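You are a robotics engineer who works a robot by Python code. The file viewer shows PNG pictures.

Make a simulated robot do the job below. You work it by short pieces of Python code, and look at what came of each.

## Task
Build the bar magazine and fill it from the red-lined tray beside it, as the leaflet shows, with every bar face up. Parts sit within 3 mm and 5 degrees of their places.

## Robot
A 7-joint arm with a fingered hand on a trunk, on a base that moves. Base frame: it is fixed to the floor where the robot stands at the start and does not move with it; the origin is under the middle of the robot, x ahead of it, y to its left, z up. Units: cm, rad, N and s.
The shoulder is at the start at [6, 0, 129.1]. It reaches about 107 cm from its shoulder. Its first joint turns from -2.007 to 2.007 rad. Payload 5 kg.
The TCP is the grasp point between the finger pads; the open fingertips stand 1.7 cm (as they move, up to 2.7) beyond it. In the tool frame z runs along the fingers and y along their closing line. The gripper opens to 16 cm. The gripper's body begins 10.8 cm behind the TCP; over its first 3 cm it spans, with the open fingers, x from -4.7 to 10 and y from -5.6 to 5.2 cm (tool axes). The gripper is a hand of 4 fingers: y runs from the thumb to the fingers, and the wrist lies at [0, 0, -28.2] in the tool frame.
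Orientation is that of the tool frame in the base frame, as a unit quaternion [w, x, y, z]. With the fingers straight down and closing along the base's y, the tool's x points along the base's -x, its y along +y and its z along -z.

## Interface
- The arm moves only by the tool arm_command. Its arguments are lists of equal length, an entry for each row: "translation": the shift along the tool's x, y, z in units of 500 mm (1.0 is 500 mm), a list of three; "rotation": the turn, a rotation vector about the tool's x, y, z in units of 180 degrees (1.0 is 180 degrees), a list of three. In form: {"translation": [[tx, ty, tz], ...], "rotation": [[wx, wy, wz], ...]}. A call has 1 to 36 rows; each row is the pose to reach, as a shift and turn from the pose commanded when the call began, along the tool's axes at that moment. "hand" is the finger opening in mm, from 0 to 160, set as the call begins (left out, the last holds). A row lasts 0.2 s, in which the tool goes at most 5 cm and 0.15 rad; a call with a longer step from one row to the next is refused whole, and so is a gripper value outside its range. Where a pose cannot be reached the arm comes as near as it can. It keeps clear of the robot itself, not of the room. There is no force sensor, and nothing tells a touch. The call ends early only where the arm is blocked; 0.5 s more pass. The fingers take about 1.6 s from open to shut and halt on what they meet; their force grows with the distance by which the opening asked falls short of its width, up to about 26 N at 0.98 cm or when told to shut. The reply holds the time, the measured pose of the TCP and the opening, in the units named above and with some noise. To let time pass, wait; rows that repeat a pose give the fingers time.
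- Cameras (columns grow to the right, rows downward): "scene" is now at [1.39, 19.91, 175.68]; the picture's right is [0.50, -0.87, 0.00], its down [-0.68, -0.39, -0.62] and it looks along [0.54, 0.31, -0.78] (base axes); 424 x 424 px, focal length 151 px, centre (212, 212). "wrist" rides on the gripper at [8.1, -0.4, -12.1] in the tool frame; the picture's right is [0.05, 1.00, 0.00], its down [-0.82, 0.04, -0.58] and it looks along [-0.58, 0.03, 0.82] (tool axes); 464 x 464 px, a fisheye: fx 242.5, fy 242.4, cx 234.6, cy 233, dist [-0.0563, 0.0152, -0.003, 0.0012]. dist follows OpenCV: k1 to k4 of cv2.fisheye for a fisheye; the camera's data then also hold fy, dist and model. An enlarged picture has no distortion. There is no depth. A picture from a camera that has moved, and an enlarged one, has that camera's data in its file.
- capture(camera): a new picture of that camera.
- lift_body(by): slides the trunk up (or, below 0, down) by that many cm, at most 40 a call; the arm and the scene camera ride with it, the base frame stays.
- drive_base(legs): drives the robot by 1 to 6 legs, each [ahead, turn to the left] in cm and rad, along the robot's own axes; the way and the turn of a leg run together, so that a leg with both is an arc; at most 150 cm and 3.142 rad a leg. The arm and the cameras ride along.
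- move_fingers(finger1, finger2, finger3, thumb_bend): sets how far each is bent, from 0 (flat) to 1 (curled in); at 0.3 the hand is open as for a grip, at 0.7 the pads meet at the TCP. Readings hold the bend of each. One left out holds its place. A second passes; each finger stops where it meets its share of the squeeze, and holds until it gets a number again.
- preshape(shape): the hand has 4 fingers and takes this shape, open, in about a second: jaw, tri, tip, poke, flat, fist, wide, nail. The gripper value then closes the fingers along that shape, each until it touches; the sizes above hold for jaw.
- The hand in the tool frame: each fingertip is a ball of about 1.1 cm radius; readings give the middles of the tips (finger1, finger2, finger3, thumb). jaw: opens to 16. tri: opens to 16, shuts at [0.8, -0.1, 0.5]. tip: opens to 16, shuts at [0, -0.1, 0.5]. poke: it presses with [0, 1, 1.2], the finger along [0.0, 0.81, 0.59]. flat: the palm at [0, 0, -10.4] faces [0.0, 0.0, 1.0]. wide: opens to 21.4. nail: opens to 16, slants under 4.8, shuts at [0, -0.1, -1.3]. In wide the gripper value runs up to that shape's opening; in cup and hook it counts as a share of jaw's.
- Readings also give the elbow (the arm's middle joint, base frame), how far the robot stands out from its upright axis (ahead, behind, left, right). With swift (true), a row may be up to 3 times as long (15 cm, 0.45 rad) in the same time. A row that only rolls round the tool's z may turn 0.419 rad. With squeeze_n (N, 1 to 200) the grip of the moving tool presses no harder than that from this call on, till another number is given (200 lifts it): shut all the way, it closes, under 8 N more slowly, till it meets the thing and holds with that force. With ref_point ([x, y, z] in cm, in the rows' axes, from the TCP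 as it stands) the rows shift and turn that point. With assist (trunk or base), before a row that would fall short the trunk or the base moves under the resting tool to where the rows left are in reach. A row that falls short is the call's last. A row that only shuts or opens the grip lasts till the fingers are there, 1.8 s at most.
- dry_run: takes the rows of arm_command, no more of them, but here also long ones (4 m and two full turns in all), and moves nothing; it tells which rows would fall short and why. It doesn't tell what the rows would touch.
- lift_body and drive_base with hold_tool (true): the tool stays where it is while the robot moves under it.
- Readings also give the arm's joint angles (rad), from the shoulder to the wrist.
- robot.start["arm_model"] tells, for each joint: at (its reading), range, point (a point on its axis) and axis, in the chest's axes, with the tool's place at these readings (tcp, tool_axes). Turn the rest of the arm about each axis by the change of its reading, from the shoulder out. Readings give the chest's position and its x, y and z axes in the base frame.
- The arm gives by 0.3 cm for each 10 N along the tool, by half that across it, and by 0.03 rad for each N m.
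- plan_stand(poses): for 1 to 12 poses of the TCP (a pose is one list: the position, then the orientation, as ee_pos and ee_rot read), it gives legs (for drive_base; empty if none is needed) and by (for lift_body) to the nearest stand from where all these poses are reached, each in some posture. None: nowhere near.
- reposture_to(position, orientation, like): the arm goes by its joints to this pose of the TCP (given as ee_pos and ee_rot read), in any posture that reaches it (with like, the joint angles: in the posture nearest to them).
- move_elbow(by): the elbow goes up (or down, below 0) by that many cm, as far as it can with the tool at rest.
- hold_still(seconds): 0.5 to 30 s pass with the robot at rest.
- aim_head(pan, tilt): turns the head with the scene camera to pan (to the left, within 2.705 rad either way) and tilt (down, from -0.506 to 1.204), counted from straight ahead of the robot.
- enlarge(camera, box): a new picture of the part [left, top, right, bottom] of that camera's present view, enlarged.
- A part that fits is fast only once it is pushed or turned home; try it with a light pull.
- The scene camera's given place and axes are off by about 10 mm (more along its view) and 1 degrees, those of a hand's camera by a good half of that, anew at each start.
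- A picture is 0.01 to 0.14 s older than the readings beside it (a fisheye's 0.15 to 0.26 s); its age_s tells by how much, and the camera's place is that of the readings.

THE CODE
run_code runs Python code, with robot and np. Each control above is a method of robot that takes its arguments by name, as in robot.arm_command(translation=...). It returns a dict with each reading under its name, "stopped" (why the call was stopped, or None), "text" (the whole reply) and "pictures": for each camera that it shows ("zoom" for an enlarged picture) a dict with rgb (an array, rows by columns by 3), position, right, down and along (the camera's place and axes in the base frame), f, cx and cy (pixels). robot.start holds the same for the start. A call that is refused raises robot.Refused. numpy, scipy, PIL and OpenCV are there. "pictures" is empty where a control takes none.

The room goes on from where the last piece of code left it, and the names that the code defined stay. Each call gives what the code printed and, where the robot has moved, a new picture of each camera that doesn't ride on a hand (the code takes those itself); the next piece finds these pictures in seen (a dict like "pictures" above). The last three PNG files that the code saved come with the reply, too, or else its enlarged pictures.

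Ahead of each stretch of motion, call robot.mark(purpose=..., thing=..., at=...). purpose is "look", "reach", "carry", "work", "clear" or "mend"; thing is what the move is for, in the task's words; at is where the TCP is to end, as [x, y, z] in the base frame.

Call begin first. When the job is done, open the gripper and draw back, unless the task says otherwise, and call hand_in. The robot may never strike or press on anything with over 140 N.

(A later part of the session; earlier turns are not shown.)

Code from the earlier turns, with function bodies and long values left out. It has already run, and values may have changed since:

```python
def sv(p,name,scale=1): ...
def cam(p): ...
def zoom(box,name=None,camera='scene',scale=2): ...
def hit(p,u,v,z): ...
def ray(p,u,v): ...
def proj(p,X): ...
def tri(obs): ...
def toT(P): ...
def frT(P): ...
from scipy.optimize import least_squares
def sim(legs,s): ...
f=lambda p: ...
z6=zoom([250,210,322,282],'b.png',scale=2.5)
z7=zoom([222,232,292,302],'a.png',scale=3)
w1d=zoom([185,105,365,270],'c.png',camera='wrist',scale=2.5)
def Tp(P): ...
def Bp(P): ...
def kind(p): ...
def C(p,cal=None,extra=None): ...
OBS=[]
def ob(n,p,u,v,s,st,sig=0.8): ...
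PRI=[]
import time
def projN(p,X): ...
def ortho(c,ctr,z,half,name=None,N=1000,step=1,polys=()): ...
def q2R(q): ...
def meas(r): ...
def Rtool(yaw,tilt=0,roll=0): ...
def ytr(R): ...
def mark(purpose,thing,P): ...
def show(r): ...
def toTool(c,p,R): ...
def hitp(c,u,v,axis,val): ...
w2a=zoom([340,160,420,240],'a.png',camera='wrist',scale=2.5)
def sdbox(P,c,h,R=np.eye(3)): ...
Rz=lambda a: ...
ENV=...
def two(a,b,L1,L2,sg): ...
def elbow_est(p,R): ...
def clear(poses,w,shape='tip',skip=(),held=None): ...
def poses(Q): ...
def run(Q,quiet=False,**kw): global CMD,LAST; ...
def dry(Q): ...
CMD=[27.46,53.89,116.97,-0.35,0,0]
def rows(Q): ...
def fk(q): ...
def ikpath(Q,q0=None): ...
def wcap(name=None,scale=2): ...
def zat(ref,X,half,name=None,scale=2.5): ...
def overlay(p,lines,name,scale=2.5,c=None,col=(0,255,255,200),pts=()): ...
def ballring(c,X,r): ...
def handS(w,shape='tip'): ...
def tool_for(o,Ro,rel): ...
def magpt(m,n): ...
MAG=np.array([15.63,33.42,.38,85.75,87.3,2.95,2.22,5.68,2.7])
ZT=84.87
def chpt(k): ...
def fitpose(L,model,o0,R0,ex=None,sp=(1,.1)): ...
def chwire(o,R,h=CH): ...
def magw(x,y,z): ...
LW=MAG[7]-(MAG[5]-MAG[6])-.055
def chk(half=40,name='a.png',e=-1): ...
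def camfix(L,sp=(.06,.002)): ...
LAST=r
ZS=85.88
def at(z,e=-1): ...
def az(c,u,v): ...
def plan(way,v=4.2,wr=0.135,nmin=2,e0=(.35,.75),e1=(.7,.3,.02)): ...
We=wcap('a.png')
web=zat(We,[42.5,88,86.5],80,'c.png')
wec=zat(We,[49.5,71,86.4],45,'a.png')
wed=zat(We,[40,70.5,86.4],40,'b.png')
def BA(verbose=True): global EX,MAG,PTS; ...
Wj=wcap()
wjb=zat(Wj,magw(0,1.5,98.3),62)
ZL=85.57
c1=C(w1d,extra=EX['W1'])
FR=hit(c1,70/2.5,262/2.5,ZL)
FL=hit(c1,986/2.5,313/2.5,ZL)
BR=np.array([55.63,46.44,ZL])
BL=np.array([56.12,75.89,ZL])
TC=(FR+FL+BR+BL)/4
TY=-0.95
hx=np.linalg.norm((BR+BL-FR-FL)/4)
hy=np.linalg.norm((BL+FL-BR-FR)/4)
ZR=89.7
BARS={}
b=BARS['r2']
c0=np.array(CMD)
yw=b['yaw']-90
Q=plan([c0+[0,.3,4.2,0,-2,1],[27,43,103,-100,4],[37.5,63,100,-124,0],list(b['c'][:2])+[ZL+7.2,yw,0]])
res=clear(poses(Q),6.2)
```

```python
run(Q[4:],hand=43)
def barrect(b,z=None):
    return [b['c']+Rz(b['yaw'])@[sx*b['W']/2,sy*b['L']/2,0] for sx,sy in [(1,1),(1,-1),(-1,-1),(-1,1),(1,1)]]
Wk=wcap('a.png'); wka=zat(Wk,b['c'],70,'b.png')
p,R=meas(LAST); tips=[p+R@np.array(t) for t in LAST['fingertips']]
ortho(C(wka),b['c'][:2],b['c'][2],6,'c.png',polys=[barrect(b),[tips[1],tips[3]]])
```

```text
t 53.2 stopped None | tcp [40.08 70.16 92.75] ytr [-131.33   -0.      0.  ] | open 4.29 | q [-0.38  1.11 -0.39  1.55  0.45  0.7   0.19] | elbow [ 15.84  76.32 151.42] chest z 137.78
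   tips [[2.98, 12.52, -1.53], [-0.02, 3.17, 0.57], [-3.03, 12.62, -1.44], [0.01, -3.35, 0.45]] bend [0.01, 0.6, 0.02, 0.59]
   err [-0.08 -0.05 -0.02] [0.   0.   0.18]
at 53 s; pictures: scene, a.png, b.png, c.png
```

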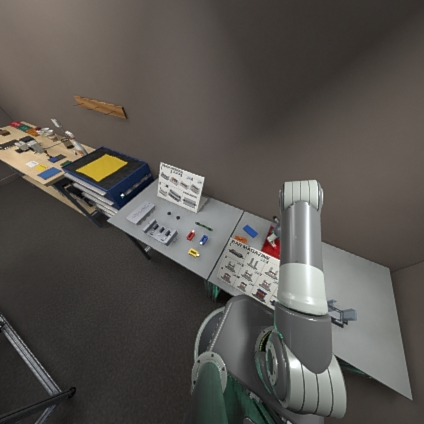

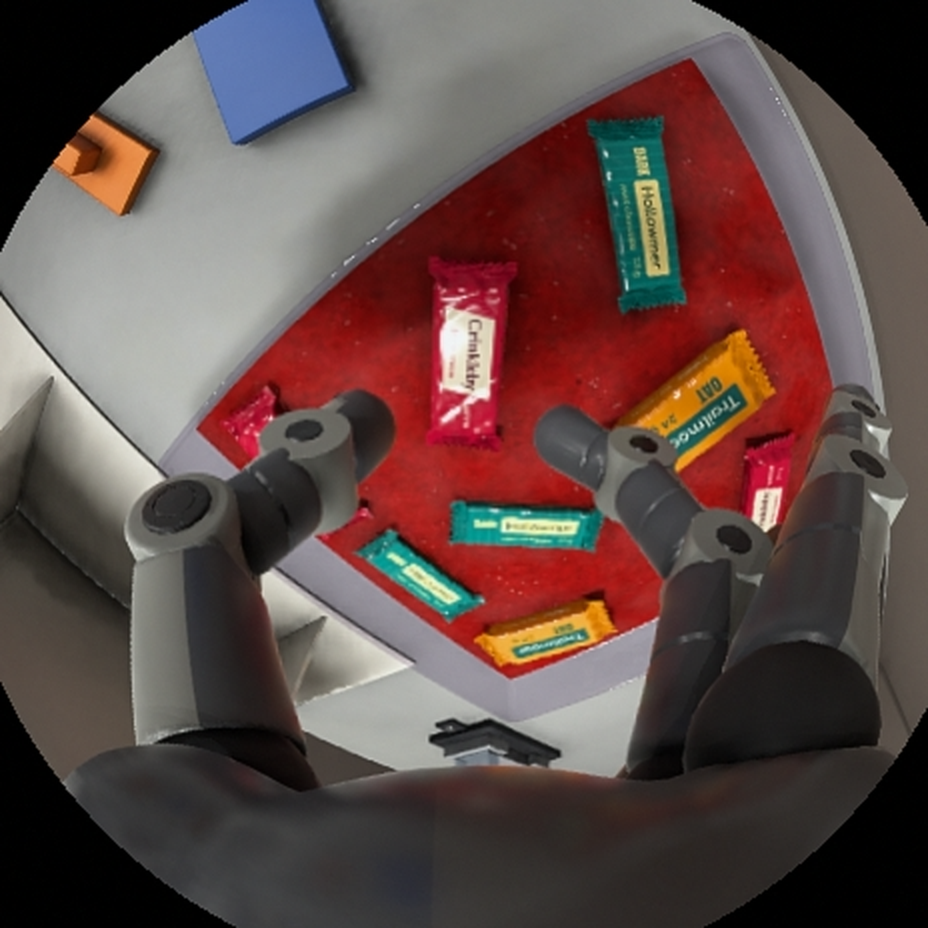

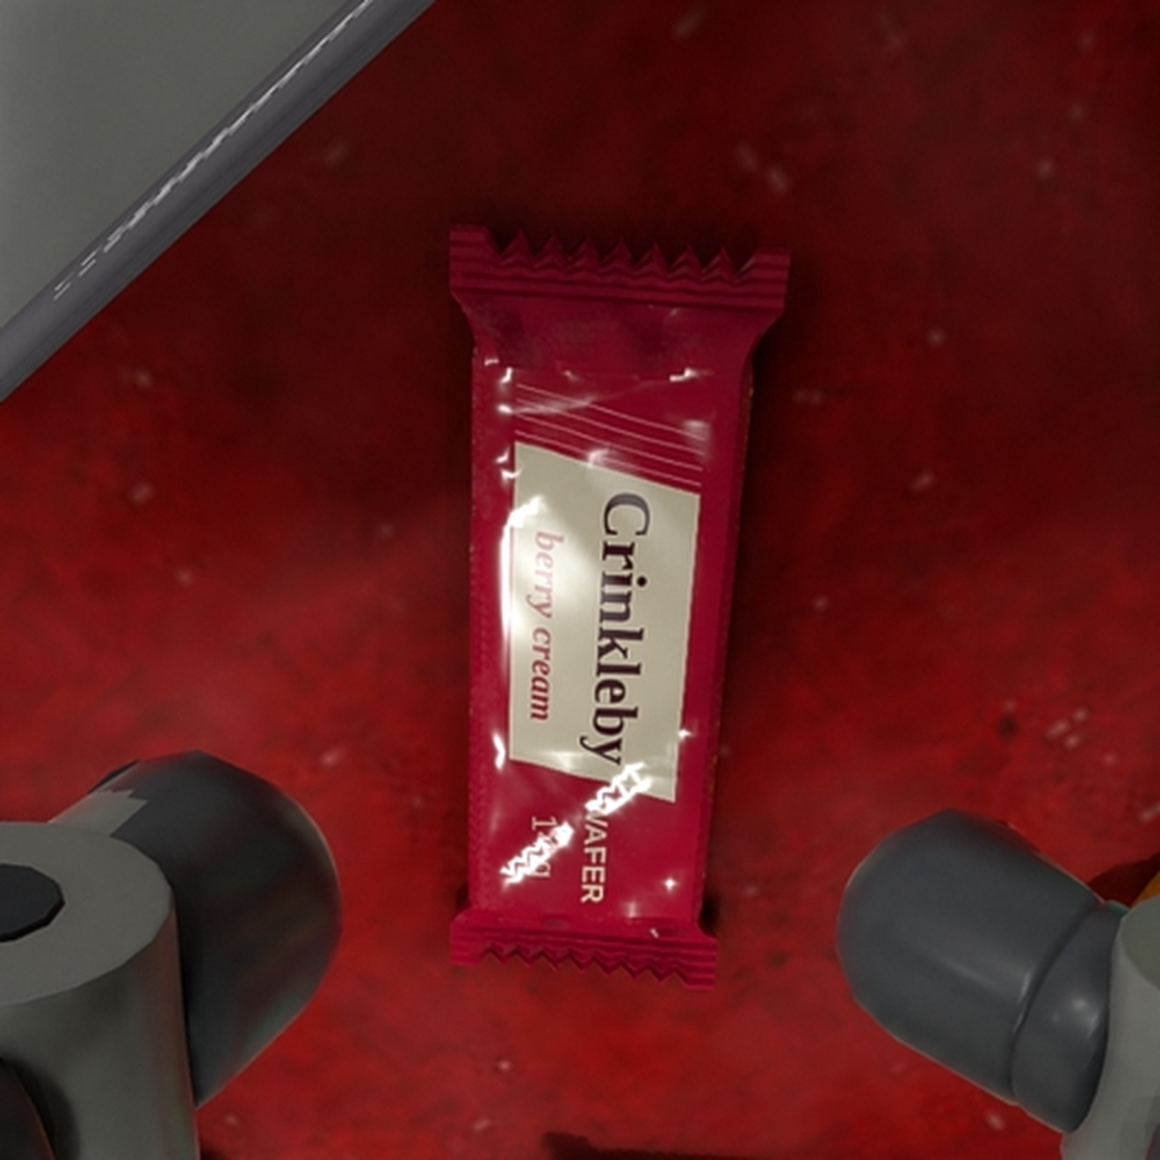

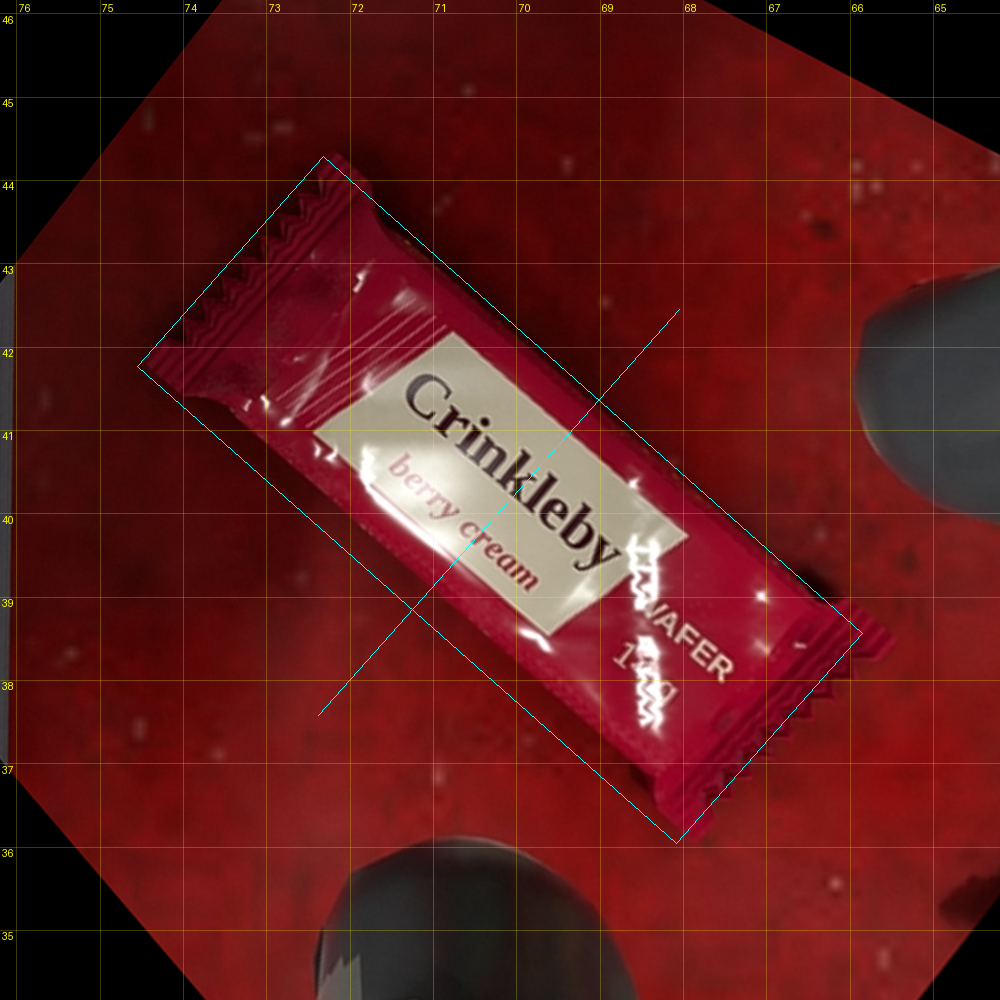

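```python
wkb=zat(Wk,BARS['g3']['c'],60,'a.png'); wkc=zat(Wk,[34,61,86],70,'b.png'); wkd=zat(Wk,[38,86.5,86],75,'c.png')
ce=C(wed,extra=EX['We']); ck=C(wka)
cor=[]
for a,bb,cc in [((451,226),(1036,603),(802,747)),((790,251),(977,752),(732,803)),((714,990),(427,202),(597,663)),((450,962),None,(671,600))]:
    o=[(ck,a[0]/2.5,a[1]/2.5),(c1,cc[0]/2.5,cc[1]/2.5)]+([(ce,bb[0]/2.5,bb[1]/2.5)] if bb else [])
    X,e=tri(o); cor.append(X); print(X,e)
for a,bb,cc in [((700,494),(856,597),(713,766)),((516,442),(908,519),(760,726)),((675,801),(632,360),(661,715)),((510,758),(681,262),(703,677))]:
    print(tri([(ck,a[0]/2.5,a[1]/2.5),(ce,bb[0]/2.5,bb[1]/2.5)]))
```

```text
[41.78 74.53 86.01] [0.07, 0.04, 0.03]
[44.31 72.31 86.28] [0.1, 0.07, 0.03]
[38.55 65.69 86.49] [0.1, 0.1, 0.01]
[36.06 67.97 86.24] [0.08, 0.08]
(array([42.22, 70.85, 86.45]), [0.02, 0.02])
(array([41.  , 72.47, 86.34]), [0.01, 0.01])
(array([39.73, 67.94, 86.17]), [0.02, 0.02])
(array([38.54, 69.62, 86.17]), [0.0, 0.0])
at 53 s; pictures: a.png, b.png, c.png
```

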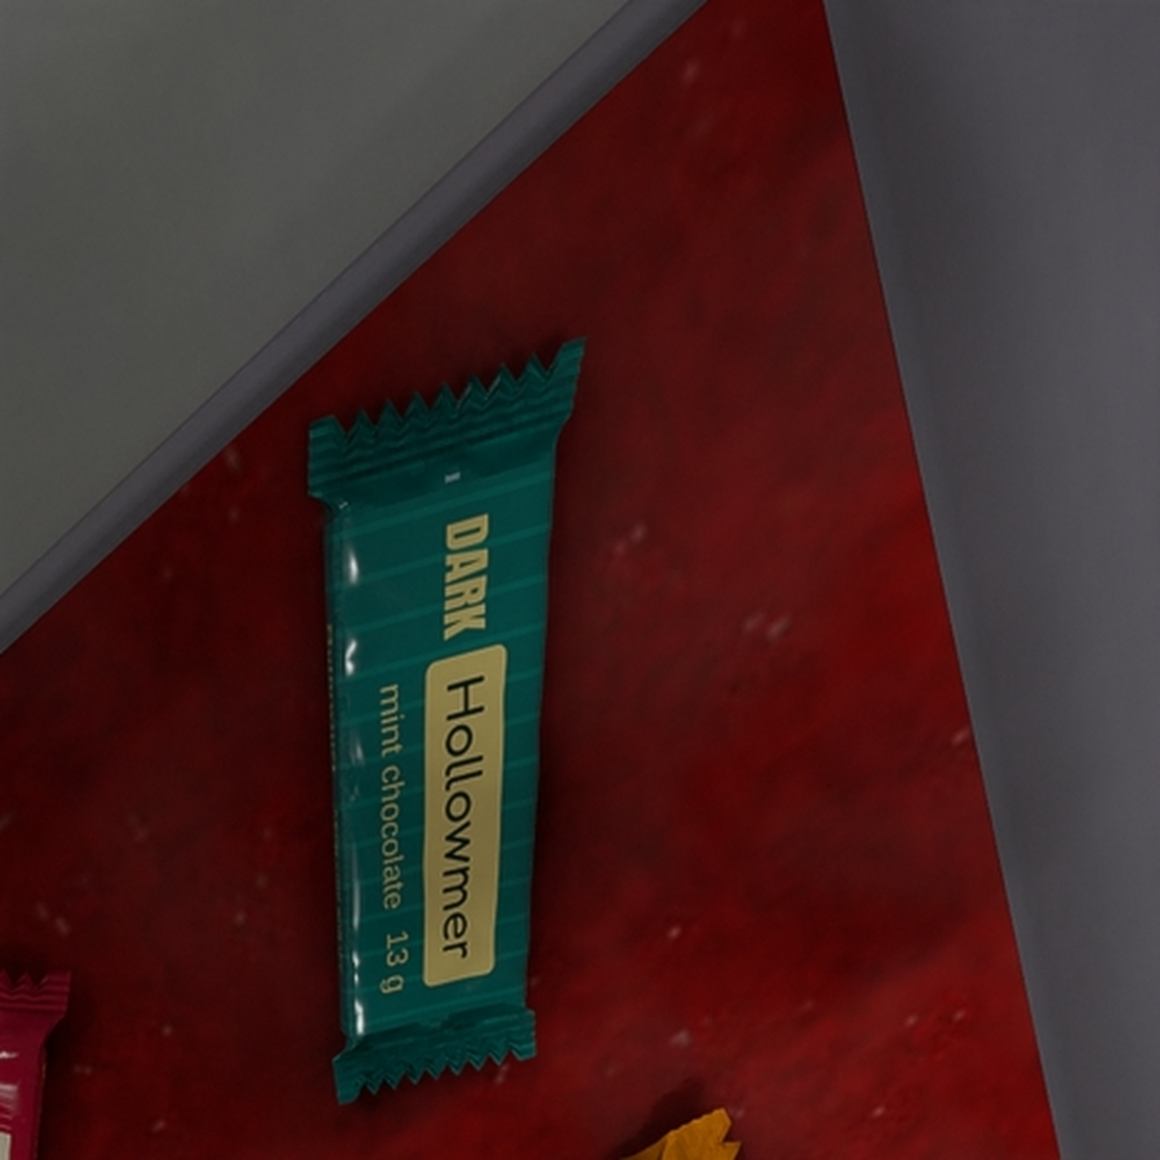

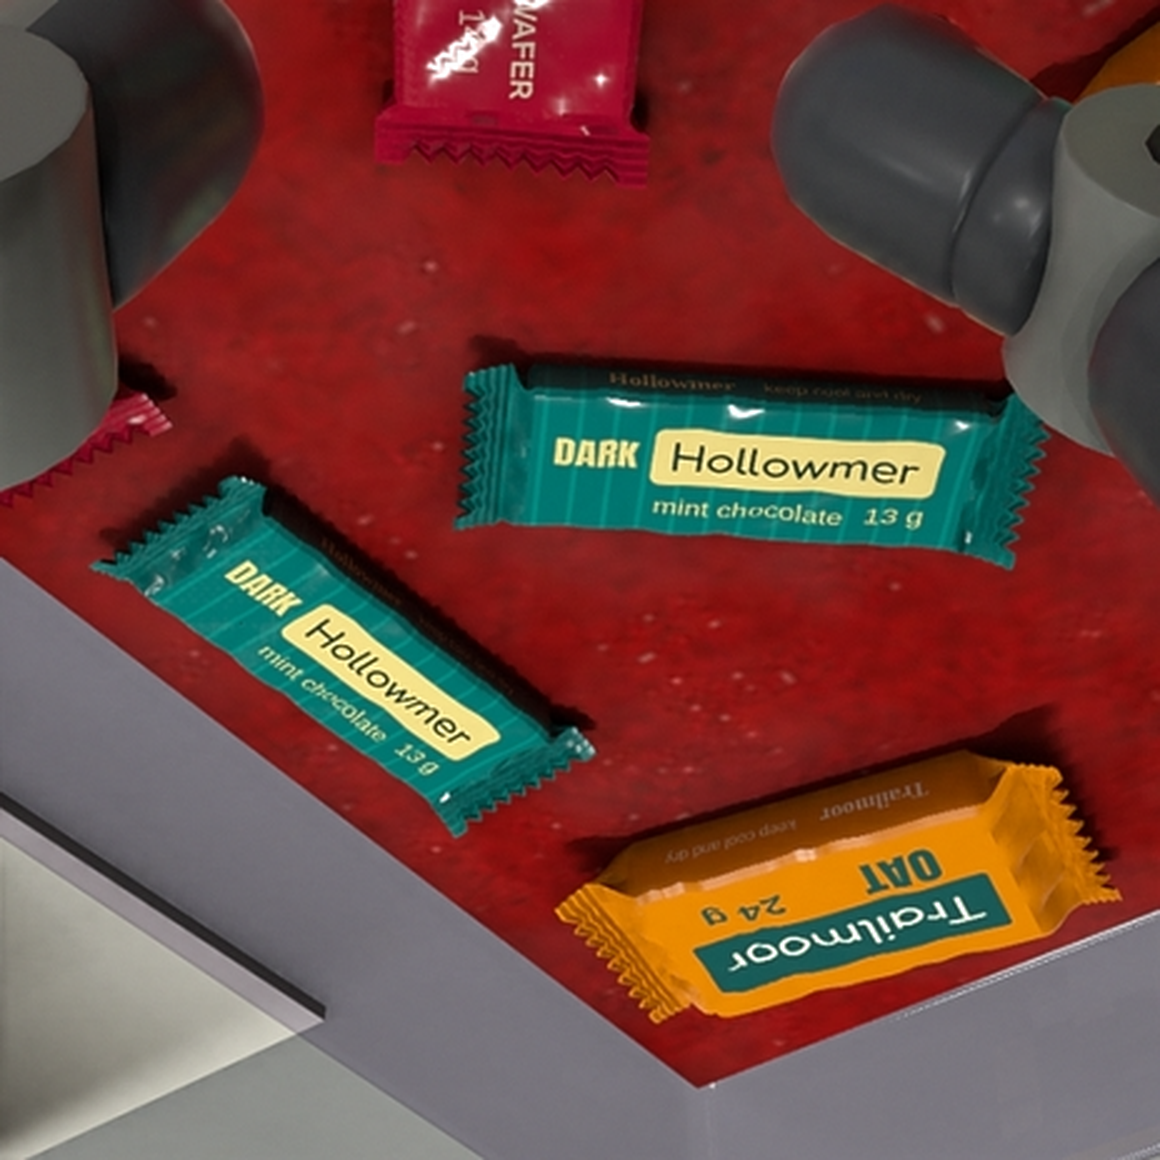

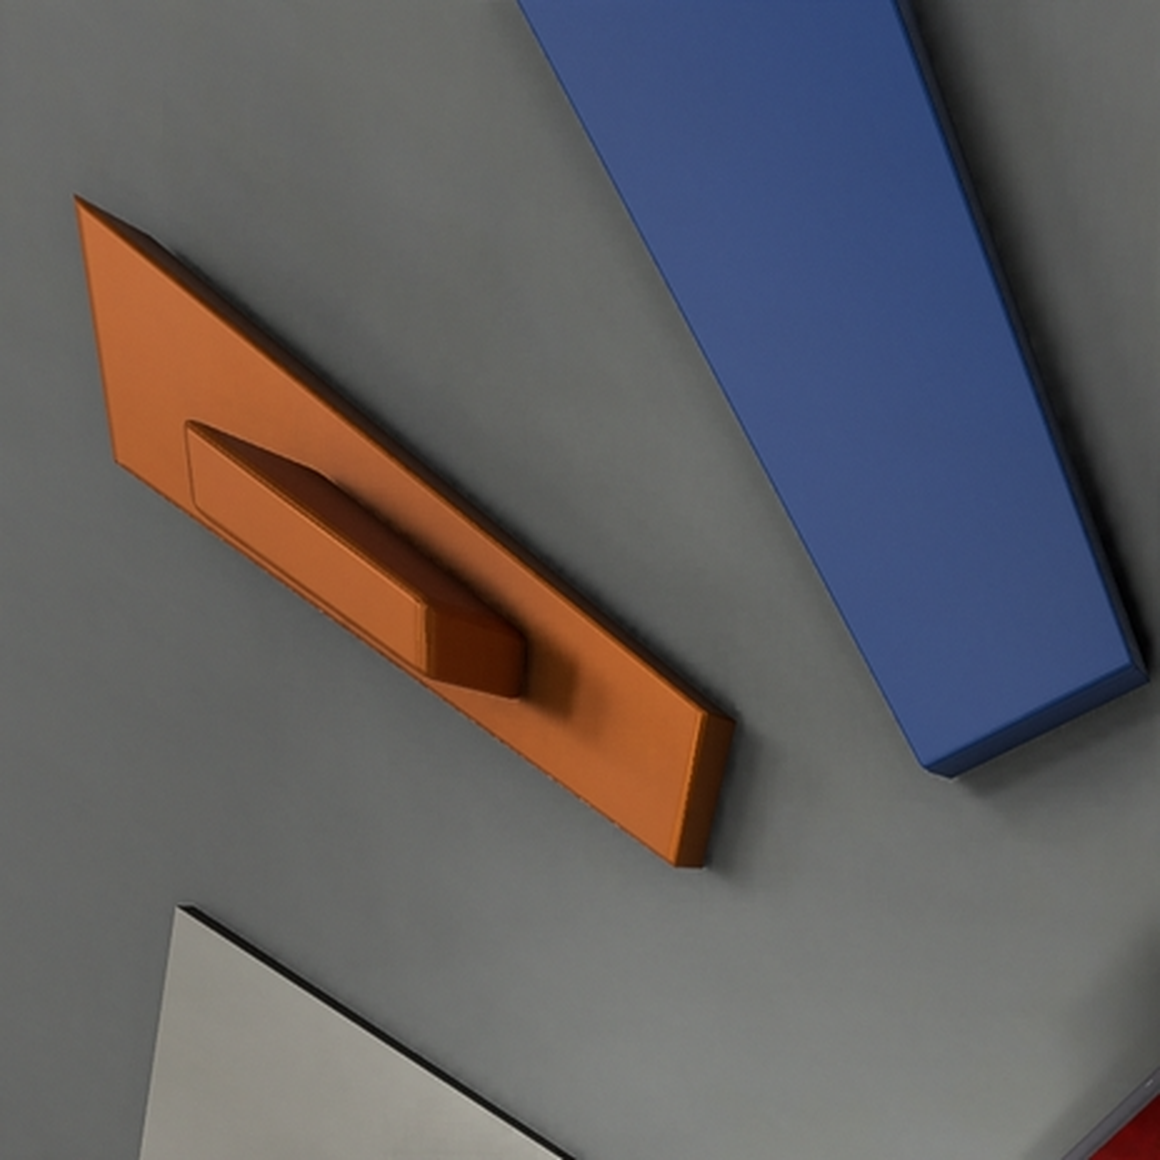

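```python
OBS[:]=[o for o in OBS if not (o[1] is We) and not (o[0] in('lidFR','lidFL','lidBL','lidBR') and o[5]=='S1')]
for p,s,st,sg,L in [(wka,2.5,'Wk',1,dict(r2a=(451,226),r2b=(790,251),r2c=(714,990),r2d=(450,962),r2l1=(700,494),r2l2=(516,442),r2l3=(675,801),r2l4=(510,758))),
 (wed,2.5,'We',1,dict(r2a=(1036,603),r2b=(977,752),r2c=(427,202),r2l1=(856,597),r2l2=(908,519),r2l3=(632,360),r2l4=(681,262),trBR=(329,1111),g2c=(189,362))),
 (w1d,2.5,'W1',.8,dict(r2l1=(713,766),r2l2=(760,726),r2l3=(661,715),r2l4=(703,677),g1a=(638,352),g1d=(628,452),trFR=(70,262))),
 (wkb,2.5,'Wk',1,dict(g3a=(586,338),g3b=(309,422),g3c=(535,1056),g3d=(340,1105))),
 (wec,2.5,'We',1,dict(g3a=(1013,993),g3b=(1044,846),g3c=(549,724),g3d=(528,534),o2a=(458,835),o2b=(247,829),trBL=(1131,1140))),
 (wkc,2.5,'Wk',1,dict(g2a=(466,373),g2b=(454,528),g2d=(1012,568),g1a=(92,567),g1d=(240,477),g1c=(596,752),g1b=(457,836),trFR=(700,1089))),
 (Wk,2,'Wk',.8,dict(trBL=(692,58),leafFoot=(414,662))),
 (wkd,2.5,'Wk',1,dict(lidFR=(922,766),lidBR=(1133,656),lidFRb=(949,779),foBL=(75,194),foFL=(115,462),foBR=(704,712),foFR=(677,867),foBRb=(736,721),foFRb=(703,868),fhBL=(187,421),fhBR=(426,600),fhFR=(427,678),fhFL=(193,505))),
 (w2a,2.5,'W1',1.2,dict(lidFRb=(290,617),foFR=(551,373),foBR=(508,521),foFL=(982,322),foFRb=(531,362),foBRb=(487,508),fhFR=(726,436),fhFL=(874,417))),
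 (z7,3,'S1',1,dict(foBL=(243,62),foBR=(464,122),fhBL=(313,85),fhBR=(392,104),fhFR=(386,128),fhFL=(306,108)))]:
    for n,(u,v) in L.items(): ob(n,p,u,v,s,st,sg)
PTS.pop('g1a',None)
PRI.append(lambda P:[(P['lidFR'][2]-P[k][2])/.02 for k in('lidFL','lidBL','lidBR')]+[(P['foFR'][2]-P[k][2])/.02 for k in('foFL','foBL','foBR')]+[(P['fhFR'][2]-P[k][2])/.02 for k in('fhFL','fhBL','fhBR')]+[(P['c1bWR'][2]-P[k][2])/.05 for k in('lidFRb','foBRb','foFRb')]+[(P['trBL'][2]-P[k][2])/.03 for k in('trBR','trFR')])
BA()
for n in PTS:
    if n[:2] in('li','g1','g3','r2','tr','g2','fo','fh') or n in('c1bWL',): print(n,PTS[n])
```

```text
rms 0.8026924662446951
scene [0.85 0.89 0.38] [0.15 0.14 0.45] sd [0.21 0.26 0.19] [0.1  0.11 0.1 ]
wrist [0.12 0.3  0.17] [ 0.12 -0.01 -0.28] sd [0.04 0.15 0.13] [0.08 0.09 0.07]
MAG [15.6  33.43  0.45 85.78 87.25  2.99  2.24  5.72  2.7 ]
bad m_bo_F_R W1 [-0.21 -2.69]
bad r2l3 We [-1.8   4.29]
bad r2l3 W1 [ 1.13 -2.61]
bad g1d W1 [-2.97  2.1 ]
bad g3a Wk [-3.06 -1.33]
bad lidBR Wk [0.65 3.11]
S0 [-0.05 -0.01 -0.02] [ 0.01  0.02 -0.03]
S1 [0.04 0.   0.  ] [-0.01 -0.02  0.03]
W0 [ 0. -0.  0.] [-0.01 -0.01 -0.01]
W1 [-0.    0.   -0.02] [0.02 0.03 0.08]
W3 [0.03 0.01 0.05] [-0.02  0.02  0.02]
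W4 [-0.02 -0.01 -0.  ] [ 0.06 -0.01  0.03]
W6 [ 0.01  0.01 -0.  ] [ 0.01 -0.03 -0.14]
Wd [-0.02 -0.03 -0.02] [-0.03  0.06 -0.02]
We [ 0.05 -0.05  0.01] [-0.07 -0.07 -0.09]
Wk [-0.02  0.03 -0.02] [ 0.03  0.04 -0.05]
c1bWL [15.54 50.1  84.86]
fhBL [33.91 93.36 87.48]
fhBR [34.56 90.31 87.53]
fhFL [32.79 93.13 87.51]
fhFR [33.33 90.06 87.5 ]
foBL [34.59 96.45 85.78]
foBR [36.18 87.56 85.85]
foBRb [36.19 87.53 84.99]
foFL [31.15 95.69 85.88]
foFR [32.73 86.85 85.85]
foFRb [32.73 86.89 84.99]
g1a [27.87 65.04 86.09]
g1b [28.17 56.9  86.29]
g1c [31.21 56.97 86.07]
g1d [31.05 65.18 86.34]
g2a [34.84 64.62 86.3 ]
g2b [32.71 62.33 86.12]
g2c [40.77 59.09 86.05]
g2d [38.76 56.8  86.33]
g3a [52.81 74.29 86.36]
g3b [50.1  75.53 86.08]
g3c [49.32 66.82 86.17]
g3d [46.59 68.06 86.31]
lidBL [47.79 92.3  86.59]
lidBR [44.06 82.24 85.89]
lidFL [42.9  94.06 86.16]
lidFR [39.17 84.05 86.16]
lidFRb [39.14 83.97 85.  ]
r2a [41.77 74.52 86.02]
r2b [44.31 72.29 86.26]
r2c [38.58 65.72 86.5 ]
r2d [36.05 67.98 86.23]
r2l1 [42.26 70.99 86.78]
r2l2 [40.95 72.49 86.26]
r2l3 [39.96 68.41 87.07]
r2l4 [38.66 69.81 86.56]
trBL [56.14 75.86 85.57]
trBR [55.58 46.47 85.57]
trFR [26.22 46.75 85.57]
at 53 s; pictures: none, as the robot has not moved
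```

```python
class _S: pass
def gn(res,x0,loss=None,f_scale=2,x_scale=None,max_nfev=5):
    x=x0.copy()
    for it in range(4):
        r=res(x); J=np.empty((len(r),len(x)))
        for j in range(len(x)):
            d=x.copy(); d[j]+=1e-5; J[:,j]=(res(d)-r)/1e-5
        dx=np.zeros(len(x))
        for k in range(6):
            w=(1+((r+J@dx)/f_scale)**2)**-.25 if (it or k) else np.ones(len(r))
            dx=np.linalg.lstsq(J*w[:,None],-r*w,rcond=None)[0]
        x+=dx
        if np.abs(dx).max()<.01: break
    s=_S(); s.x=x; s.jac=J*w[:,None]; return s
_ls=least_squares
def BA2():
    global least_squares
    least_squares=gn
    try: BA()
    finally: least_squares=_ls
t0=time.time(); BA2(); print(time.time()-t0)
for n in PTS:
    if n[:2] in('li','g1','g3','r2','tr','g2','fo','fh') or n in('c1bWL','c1tWL'): print(n,PTS[n])
```

```text
rms 0.6457640530527441
scene [0.78 1.07 0.59] [0.18 0.18 0.37] sd [0.2  0.24 0.18] [0.1  0.1  0.09]
wrist [0.1  0.17 0.28] [ 0.04 -0.14 -0.26] sd [0.04 0.14 0.13] [0.08 0.08 0.07]
MAG [15.59 33.49  0.35 85.81 87.26  2.97  2.23  5.7   2.69]
bad m_bo_F_R W1 [-0.31 -2.56]
bad r2l3 We [-1.07  2.37]
bad r2l3 W1 [ 0.79 -4.46]
bad r2l4 W1 [ 1.85 -2.08]
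bad g1d W1 [-2.66  1.08]
S0 [-0.01 -0.01 -0.02] [ 0.02  0.01 -0.04]
S1 [ 0.01 -0.01  0.  ] [-0.01 -0.01  0.03]
W0 [0. 0. 0.] [ 0.   -0.02  0.02]
W1 [-0.02  0.05  0.02] [0.09 0.08 0.16]
W3 [ 0.05 -0.04  0.12] [-0.05  0.07  0.01]
W4 [-0.05 -0.05  0.07] [ 0.05 -0.01  0.04]
W6 [0.06 0.1  0.08] [-0.01 -0.03 -0.21]
Wd [-0.01 -0.04 -0.05] [0.02 0.   0.03]
We [ 0.03 -0.04 -0.03] [-0.04  0.03 -0.05]
Wk [-0.03  0.04 -0.03] [ 0.02  0.11 -0.01]
5.538145065307617
c1bWL [15.52 50.11 84.86]
c1tWL [15.52 50.11 97.24]
fhBL [33.94 93.29 87.47]
fhBR [34.55 90.32 87.47]
fhFL [32.77 93.11 87.47]
fhFR [33.3  90.05 87.47]
foBL [34.6  96.41 85.71]
foBR [36.14 87.6  85.71]
foBRb [36.14 87.6  84.87]
foFL [31.09 95.8  85.71]
foFR [32.69 86.92 85.71]
foFRb [32.68 86.96 84.88]
g1a [27.8  65.09 85.95]
g1b [28.12 56.92 86.14]
g1c [31.16 57.   85.92]
g1d [30.96 65.21 86.16]
g2a [34.76 64.67 86.16]
g2b [32.65 62.38 85.99]
g2c [40.75 59.09 85.92]
g2d [38.72 56.79 86.13]
g3a [52.85 74.26 86.05]
g3b [50.05 75.56 85.87]
g3c [49.27 66.84 86.04]
g3d [46.53 68.08 86.17]
lidBL [47.77 92.25 86.09]
lidBR [44.04 82.25 86.09]
lidFL [42.88 94.   86.08]
lidFR [39.15 84.05 86.09]
lidFRb [39.08 84.05 84.89]
r2a [41.73 74.56 85.9 ]
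r2b [44.26 72.32 86.11]
r2c [38.51 65.74 86.34]
r2d [36.   68.02 86.08]
r2l1 [42.2  71.06 86.67]
r2l2 [40.92 72.56 86.19]
r2l3 [39.85 68.41 86.8 ]
r2l4 [38.6  69.87 86.42]
trBL [56.06 75.86 85.46]
trBR [55.57 46.45 85.46]
trFR [26.15 46.8  85.46]
at 53 s; pictures: none, as the robot has not moved
```

```python
ZL=85.46; ZT=84.87; LW=MAG[7]-(MAG[5]-MAG[6])-.055; ZS=85.88
def setbar(k,P,t):
    P=np.array(P); m=P.mean(0); U,S_,Vt=np.linalg.svd((P-m)[:,:2]); n=Vt[1]*np.sign(Vt[1][0]); m[2]=ZL+t/2
    BARS[k]=dict(c=m,yaw=np.degrees(np.arctan2(n[1],n[0])),L=S_[0],W=S_[1],t=t); ENV[k]=(m,[S_[1]/2,S_[0]/2,t/2],Rz(BARS[k]['yaw'])); print(k,m,round(BARS[k]['yaw'],1),S_)
for k,t in [('r2',1.15),('g1',.95),('g2',.95),('g3',.95)]: setbar(k,[PTS[k+a] for a in 'abcd'],t)
b=BARS['r2']; yw=b['yaw']-90
G=np.r_[b['c'][:2],ZL+1.63]+Rtool(yw)@[0,.03,0]
run(plan([list(G)+[yw,0]],v=2.2,e1=(.6,.25,.05)))
Wl=wcap(); wla=zat(Wl,b['c'],85,'a.png')
run([CMD],hand=21,squeeze_n=10)
Wm=wcap(); wma=zat(Wm,b['c'],85,'b.png')
```

```text
r2 [40.13 70.16 86.03] -41.1 [8.72 3.38]
g1 [29.51 61.05 85.93] 1.8 [8.2 3.1]
g2 [36.72 60.73 85.93] 47.1 [8.21 3.09]
g3 [49.68 71.19 85.93] -25.6 [8.25 3.04]
t 54.5 stopped None | tcp [40.1  70.1  87.36] ytr [-131.33    0.04    0.16] | open 4.32 | q [-0.35  1.23 -0.35  1.48  0.49  0.65  0.2 ] | elbow [ 17.49  76.1  147.28] chest z 137.8
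   tips [[2.98, 12.52, -1.53], [-0.02, 3.17, 0.57], [-3.03, 12.62, -1.44], [0.01, -3.35, 0.45]] bend [0.01, 0.6, 0.02, 0.59]
   err [-0.05 -0.04  0.27] [ 0.08  0.14 -0.26]
t 55.4 stopped None | tcp [39.95 70.27 87.4 ] ytr [-131.18    0.01    0.41] | open 3.24 | q [-0.34  1.23 -0.35  1.48  0.48  0.65  0.19] | elbow [ 17.41  76.06 147.35] chest z 137.78
   tips [[2.99, 11.4, -0.66], [-0.05, 1.94, 0.35], [-2.95, 11.54, -0.67], [0.01, -2.79, 0.23]] bend [0.11, 0.67, 0.1, 0.61]
   err [-0.2   0.12  0.31] [ 0.26  0.32 -0.11]
at 56 s; pictures: scene, a.png, b.png
```

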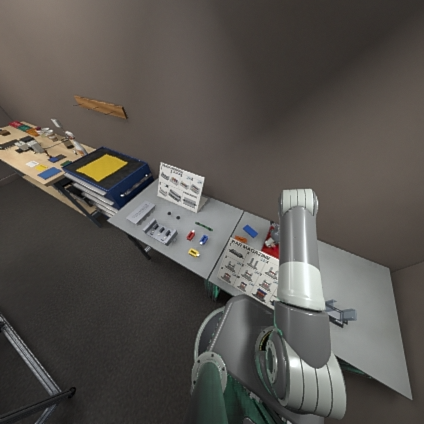

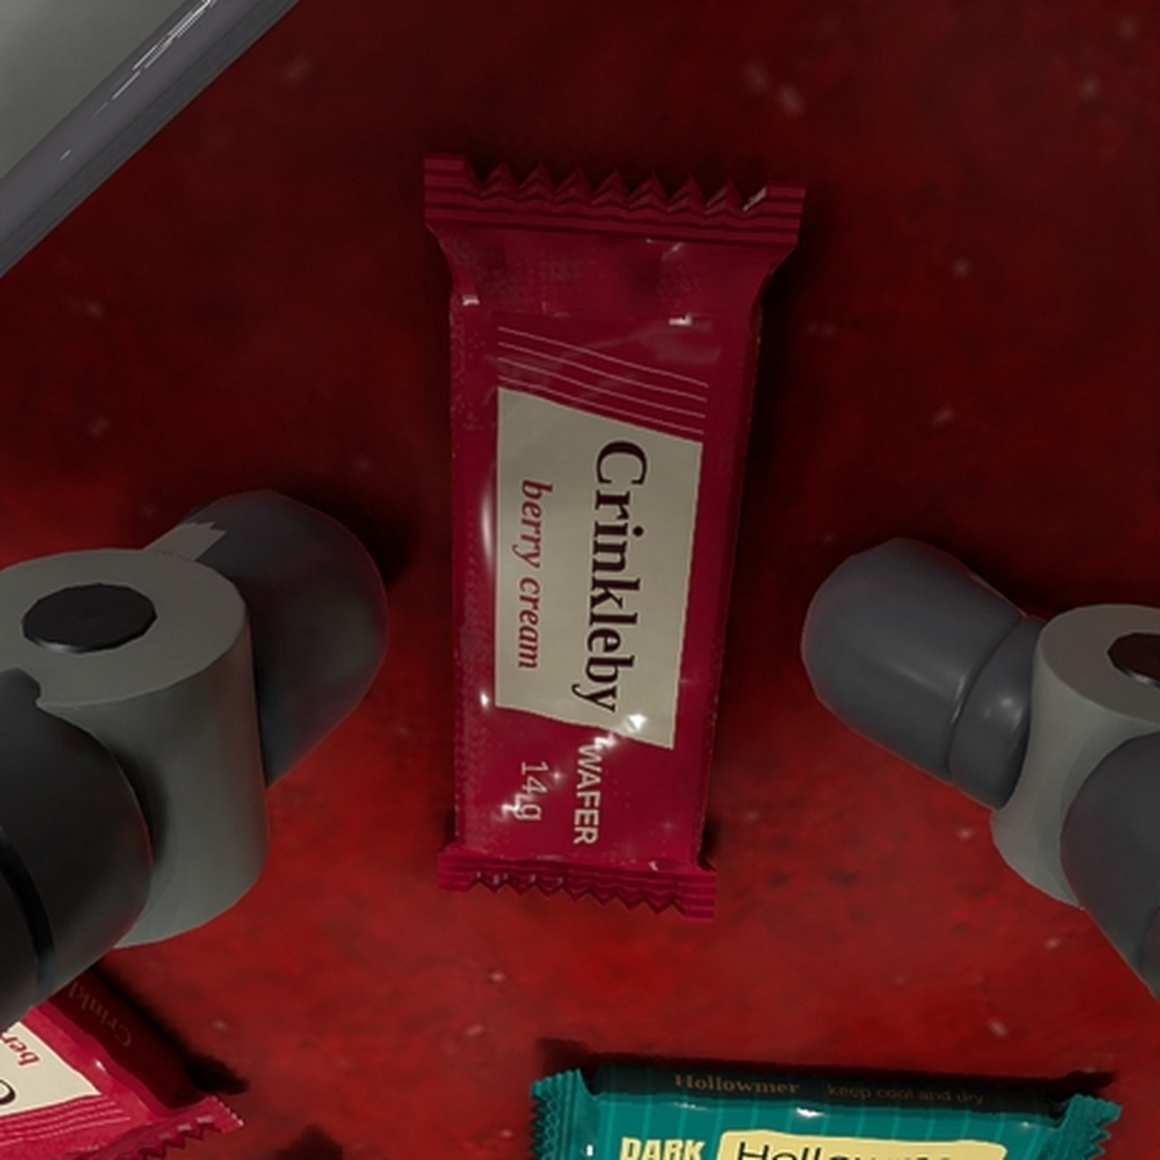

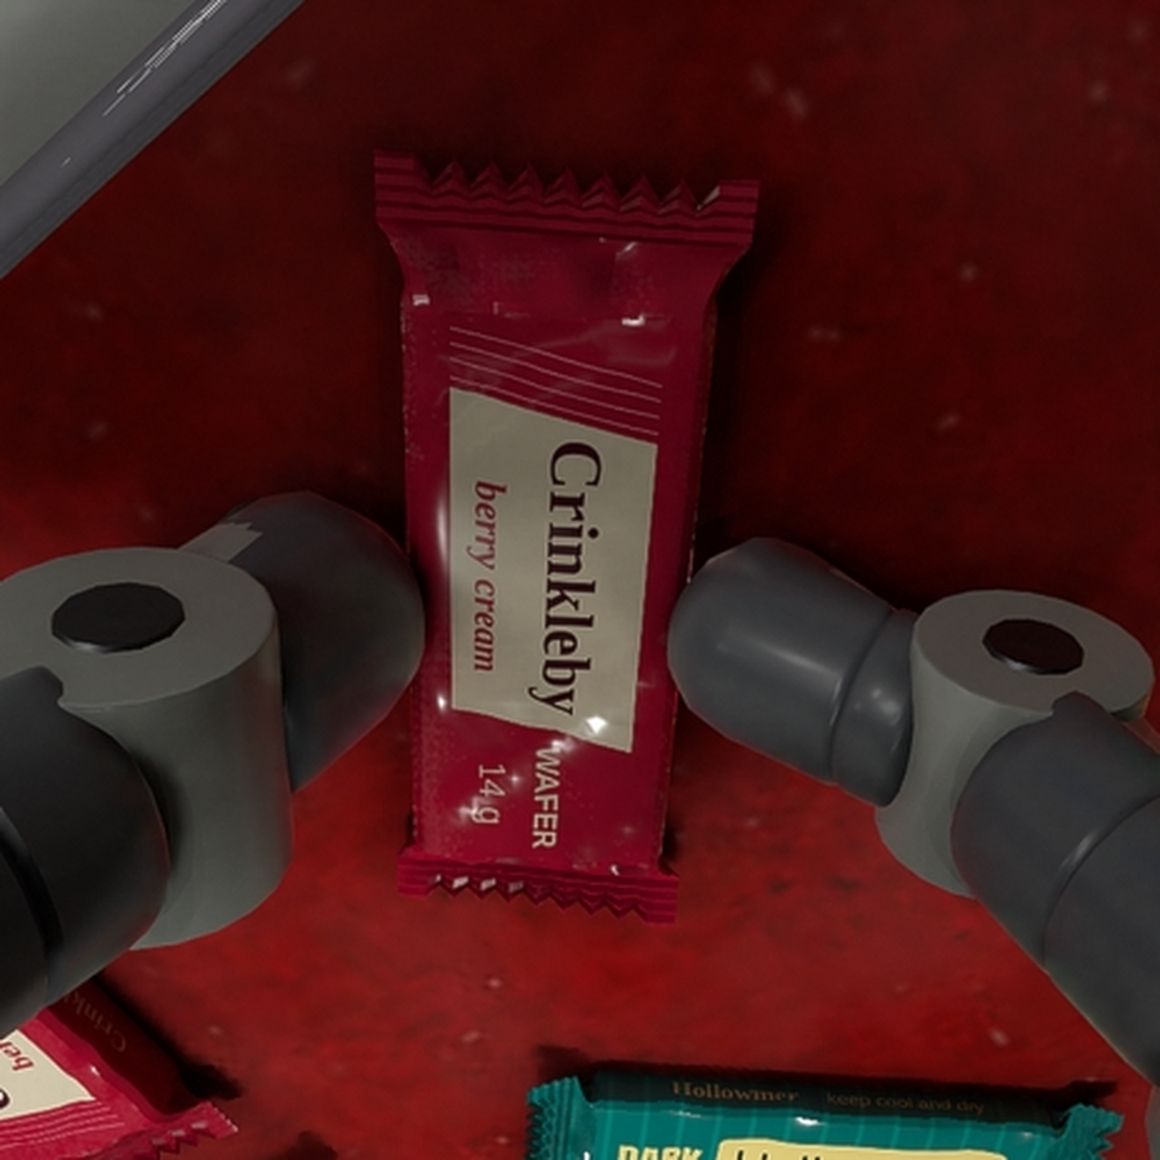

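```python
c0=np.array(CMD)
mark('carry','first red bar into the magazine',magw(0,0,89.2))
run([c0+[0,0,d,0,0,0] for d in (.5,1.2,2.0,2.6,2.7)])
Wn=wcap(); wna=zat(Wn,b['c']+[0,0,2.4],85,'a.png')
```

```text
t 57.0 stopped None | tcp [40.12 70.01 89.74] ytr [-131.27   -0.      0.  ] | open 2.05 | q [-0.37  1.18 -0.38  1.52  0.49  0.67  0.18] | elbow [ 17.03  76.61 148.96] chest z 137.79
   tips [[2.97, 12.38, -1.29], [0.01, 1.94, 0.64], [-3.02, 12.13, -1.1], [0.0, -2.32, 0.38]] bend [0.01, 0.65, 0.04, 0.65]
   err [-0.02 -0.13 -0.05] [ 0.   0.  -0.2]
at 57 s; pictures: scene, a.png
```

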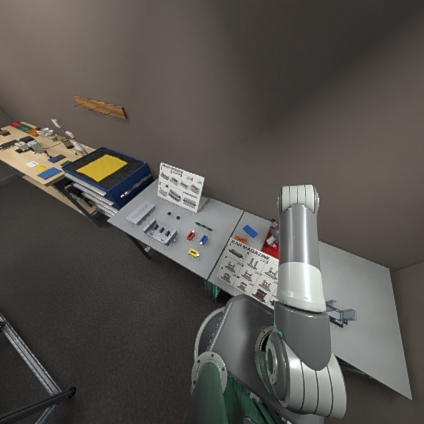

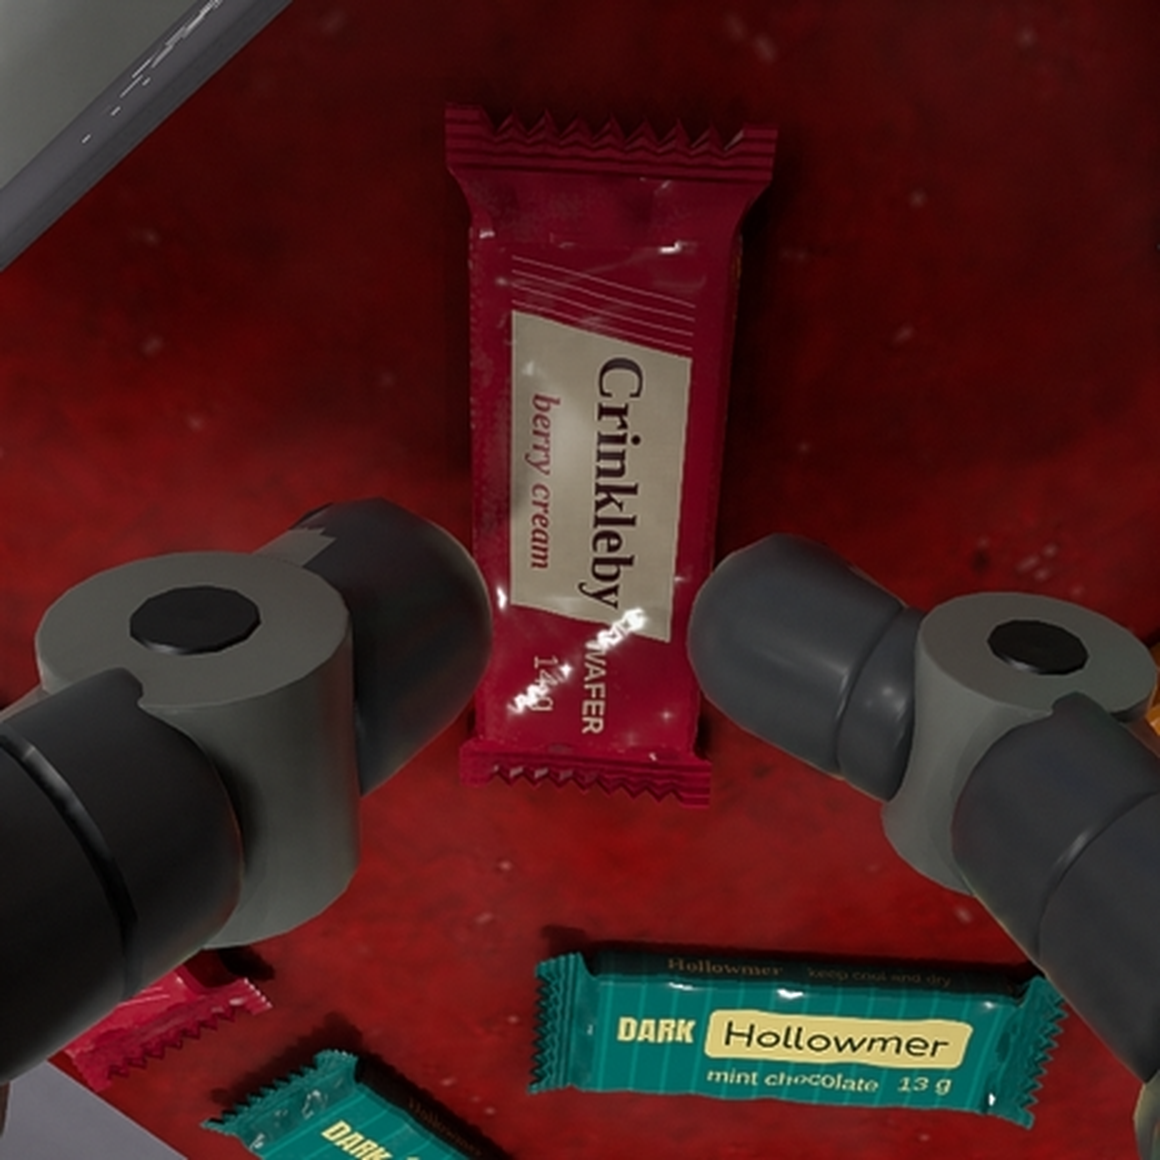

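```python
c0=np.array(CMD)
mark('mend','first red bar, to grip it anew with the nails',c0[:3]+[0,0,3])
run([c0+[0,0,d,0,0,0] for d in (1.2,2.6,3.0)])
r=robot.preshape(shape='nail'); show(r); LAST=r
run([CMD],hand=40,squeeze_n=5)
Wo=wcap('a.png'); p,R=meas(LAST); tips=[p+R@np.array(t) for t in LAST['fingertips']]
woa=zat(Wo,p,120); overlay(woa,[ballring(C(woa),tips[1],1.1),ballring(C(woa),tips[3],1.25)],'b.png')
print(LAST['text'])
```

```text
t 58.0 stopped None | tcp [40.06 70.08 92.96] ytr [-131.27   -0.      0.  ] | open 2.13 | q [-0.38  1.11 -0.39  1.56  0.47  0.7   0.18] | elbow [ 16.06  76.67 151.57] chest z 137.79
   tips [[2.97, 12.38, -1.29], [0.0, 2.06, 0.62], [-3.01, 12.41, -1.42], [0.0, -2.32, 0.38]] bend [0.01, 0.65, 0.02, 0.65]
   err [-0.09 -0.06  0.17] [ 0.   0.  -0.2]
t 58.9 stopped None | tcp [40.08 70.08 92.94] ytr [-131.27   -0.      0.  ] | open 15.91 | q [-0.38  1.11 -0.39  1.55  0.46  0.7   0.18] | elbow [ 16.06  76.67 151.57] chest z 137.79
   tips [[2.97, 12.38, -1.29], [-0.04, 8.82, 0.68], [-3.01, 12.41, -1.42], [-0.02, -8.9, 0.57]] bend [0.01, 0.31, 0.02, 0.32]
t 62.3 stopped None | tcp [40.08 70.08 92.94] ytr [-131.27   -0.      0.  ] | open 3.97 | q [-0.38  1.11 -0.39  1.55  0.47  0.7   0.18] | elbow [ 16.06  76.67 151.57] chest z 137.79
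   tips [[2.97, 12.38, -1.29], [-0.07, 2.96, -1.22], [-2.98, 12.48, -1.45], [-0.02, -3.33, -1.38]] bend [0.01, 0.64, 0.01, 0.5]
   err [-0.06 -0.06  0.15] [ 0.   0.  -0.2]
t: 62.3
ee_pos: [92.26, 64.68, 92.94]
ee_rot: [0.0, 0.846, 0.532, 0.0]
opening: 3.97
shape: nail
bend: [0.01, 0.64, 0.01, 0.5]
fingertips: [[2.97, 12.38, -1.29], [-0.07, 2.96, -1.22], [-2.98, 12.48, -1.45], [-0.02, -3.33, -1.38]]
joint angles: [-0.382, 1.115, -0.393, 1.555, 0.466, 0.703, 0.178]
elbow: [67.35, 64.56, 151.57]
joints allow a turn about the tool's z of: [3.316, -4.189]
trunk travel left (down, up): [-98.5, 0.5]
robot x, y, heading: [31.55, 41.97, 0.266]
stands out: [77.7, 30.2, 34.5, 34.5]
chest position: [31.46, 42.23, 137.79]
chest axes: [[0.9647, 0.2635, -0.0001], [-0.2635, 0.9647, -0.0001], [0.0001, 0.0001, 1.0]]
head pan, tilt: [0.522, 0.895]
at 62 s; pictures: scene, a.png, b.png
```

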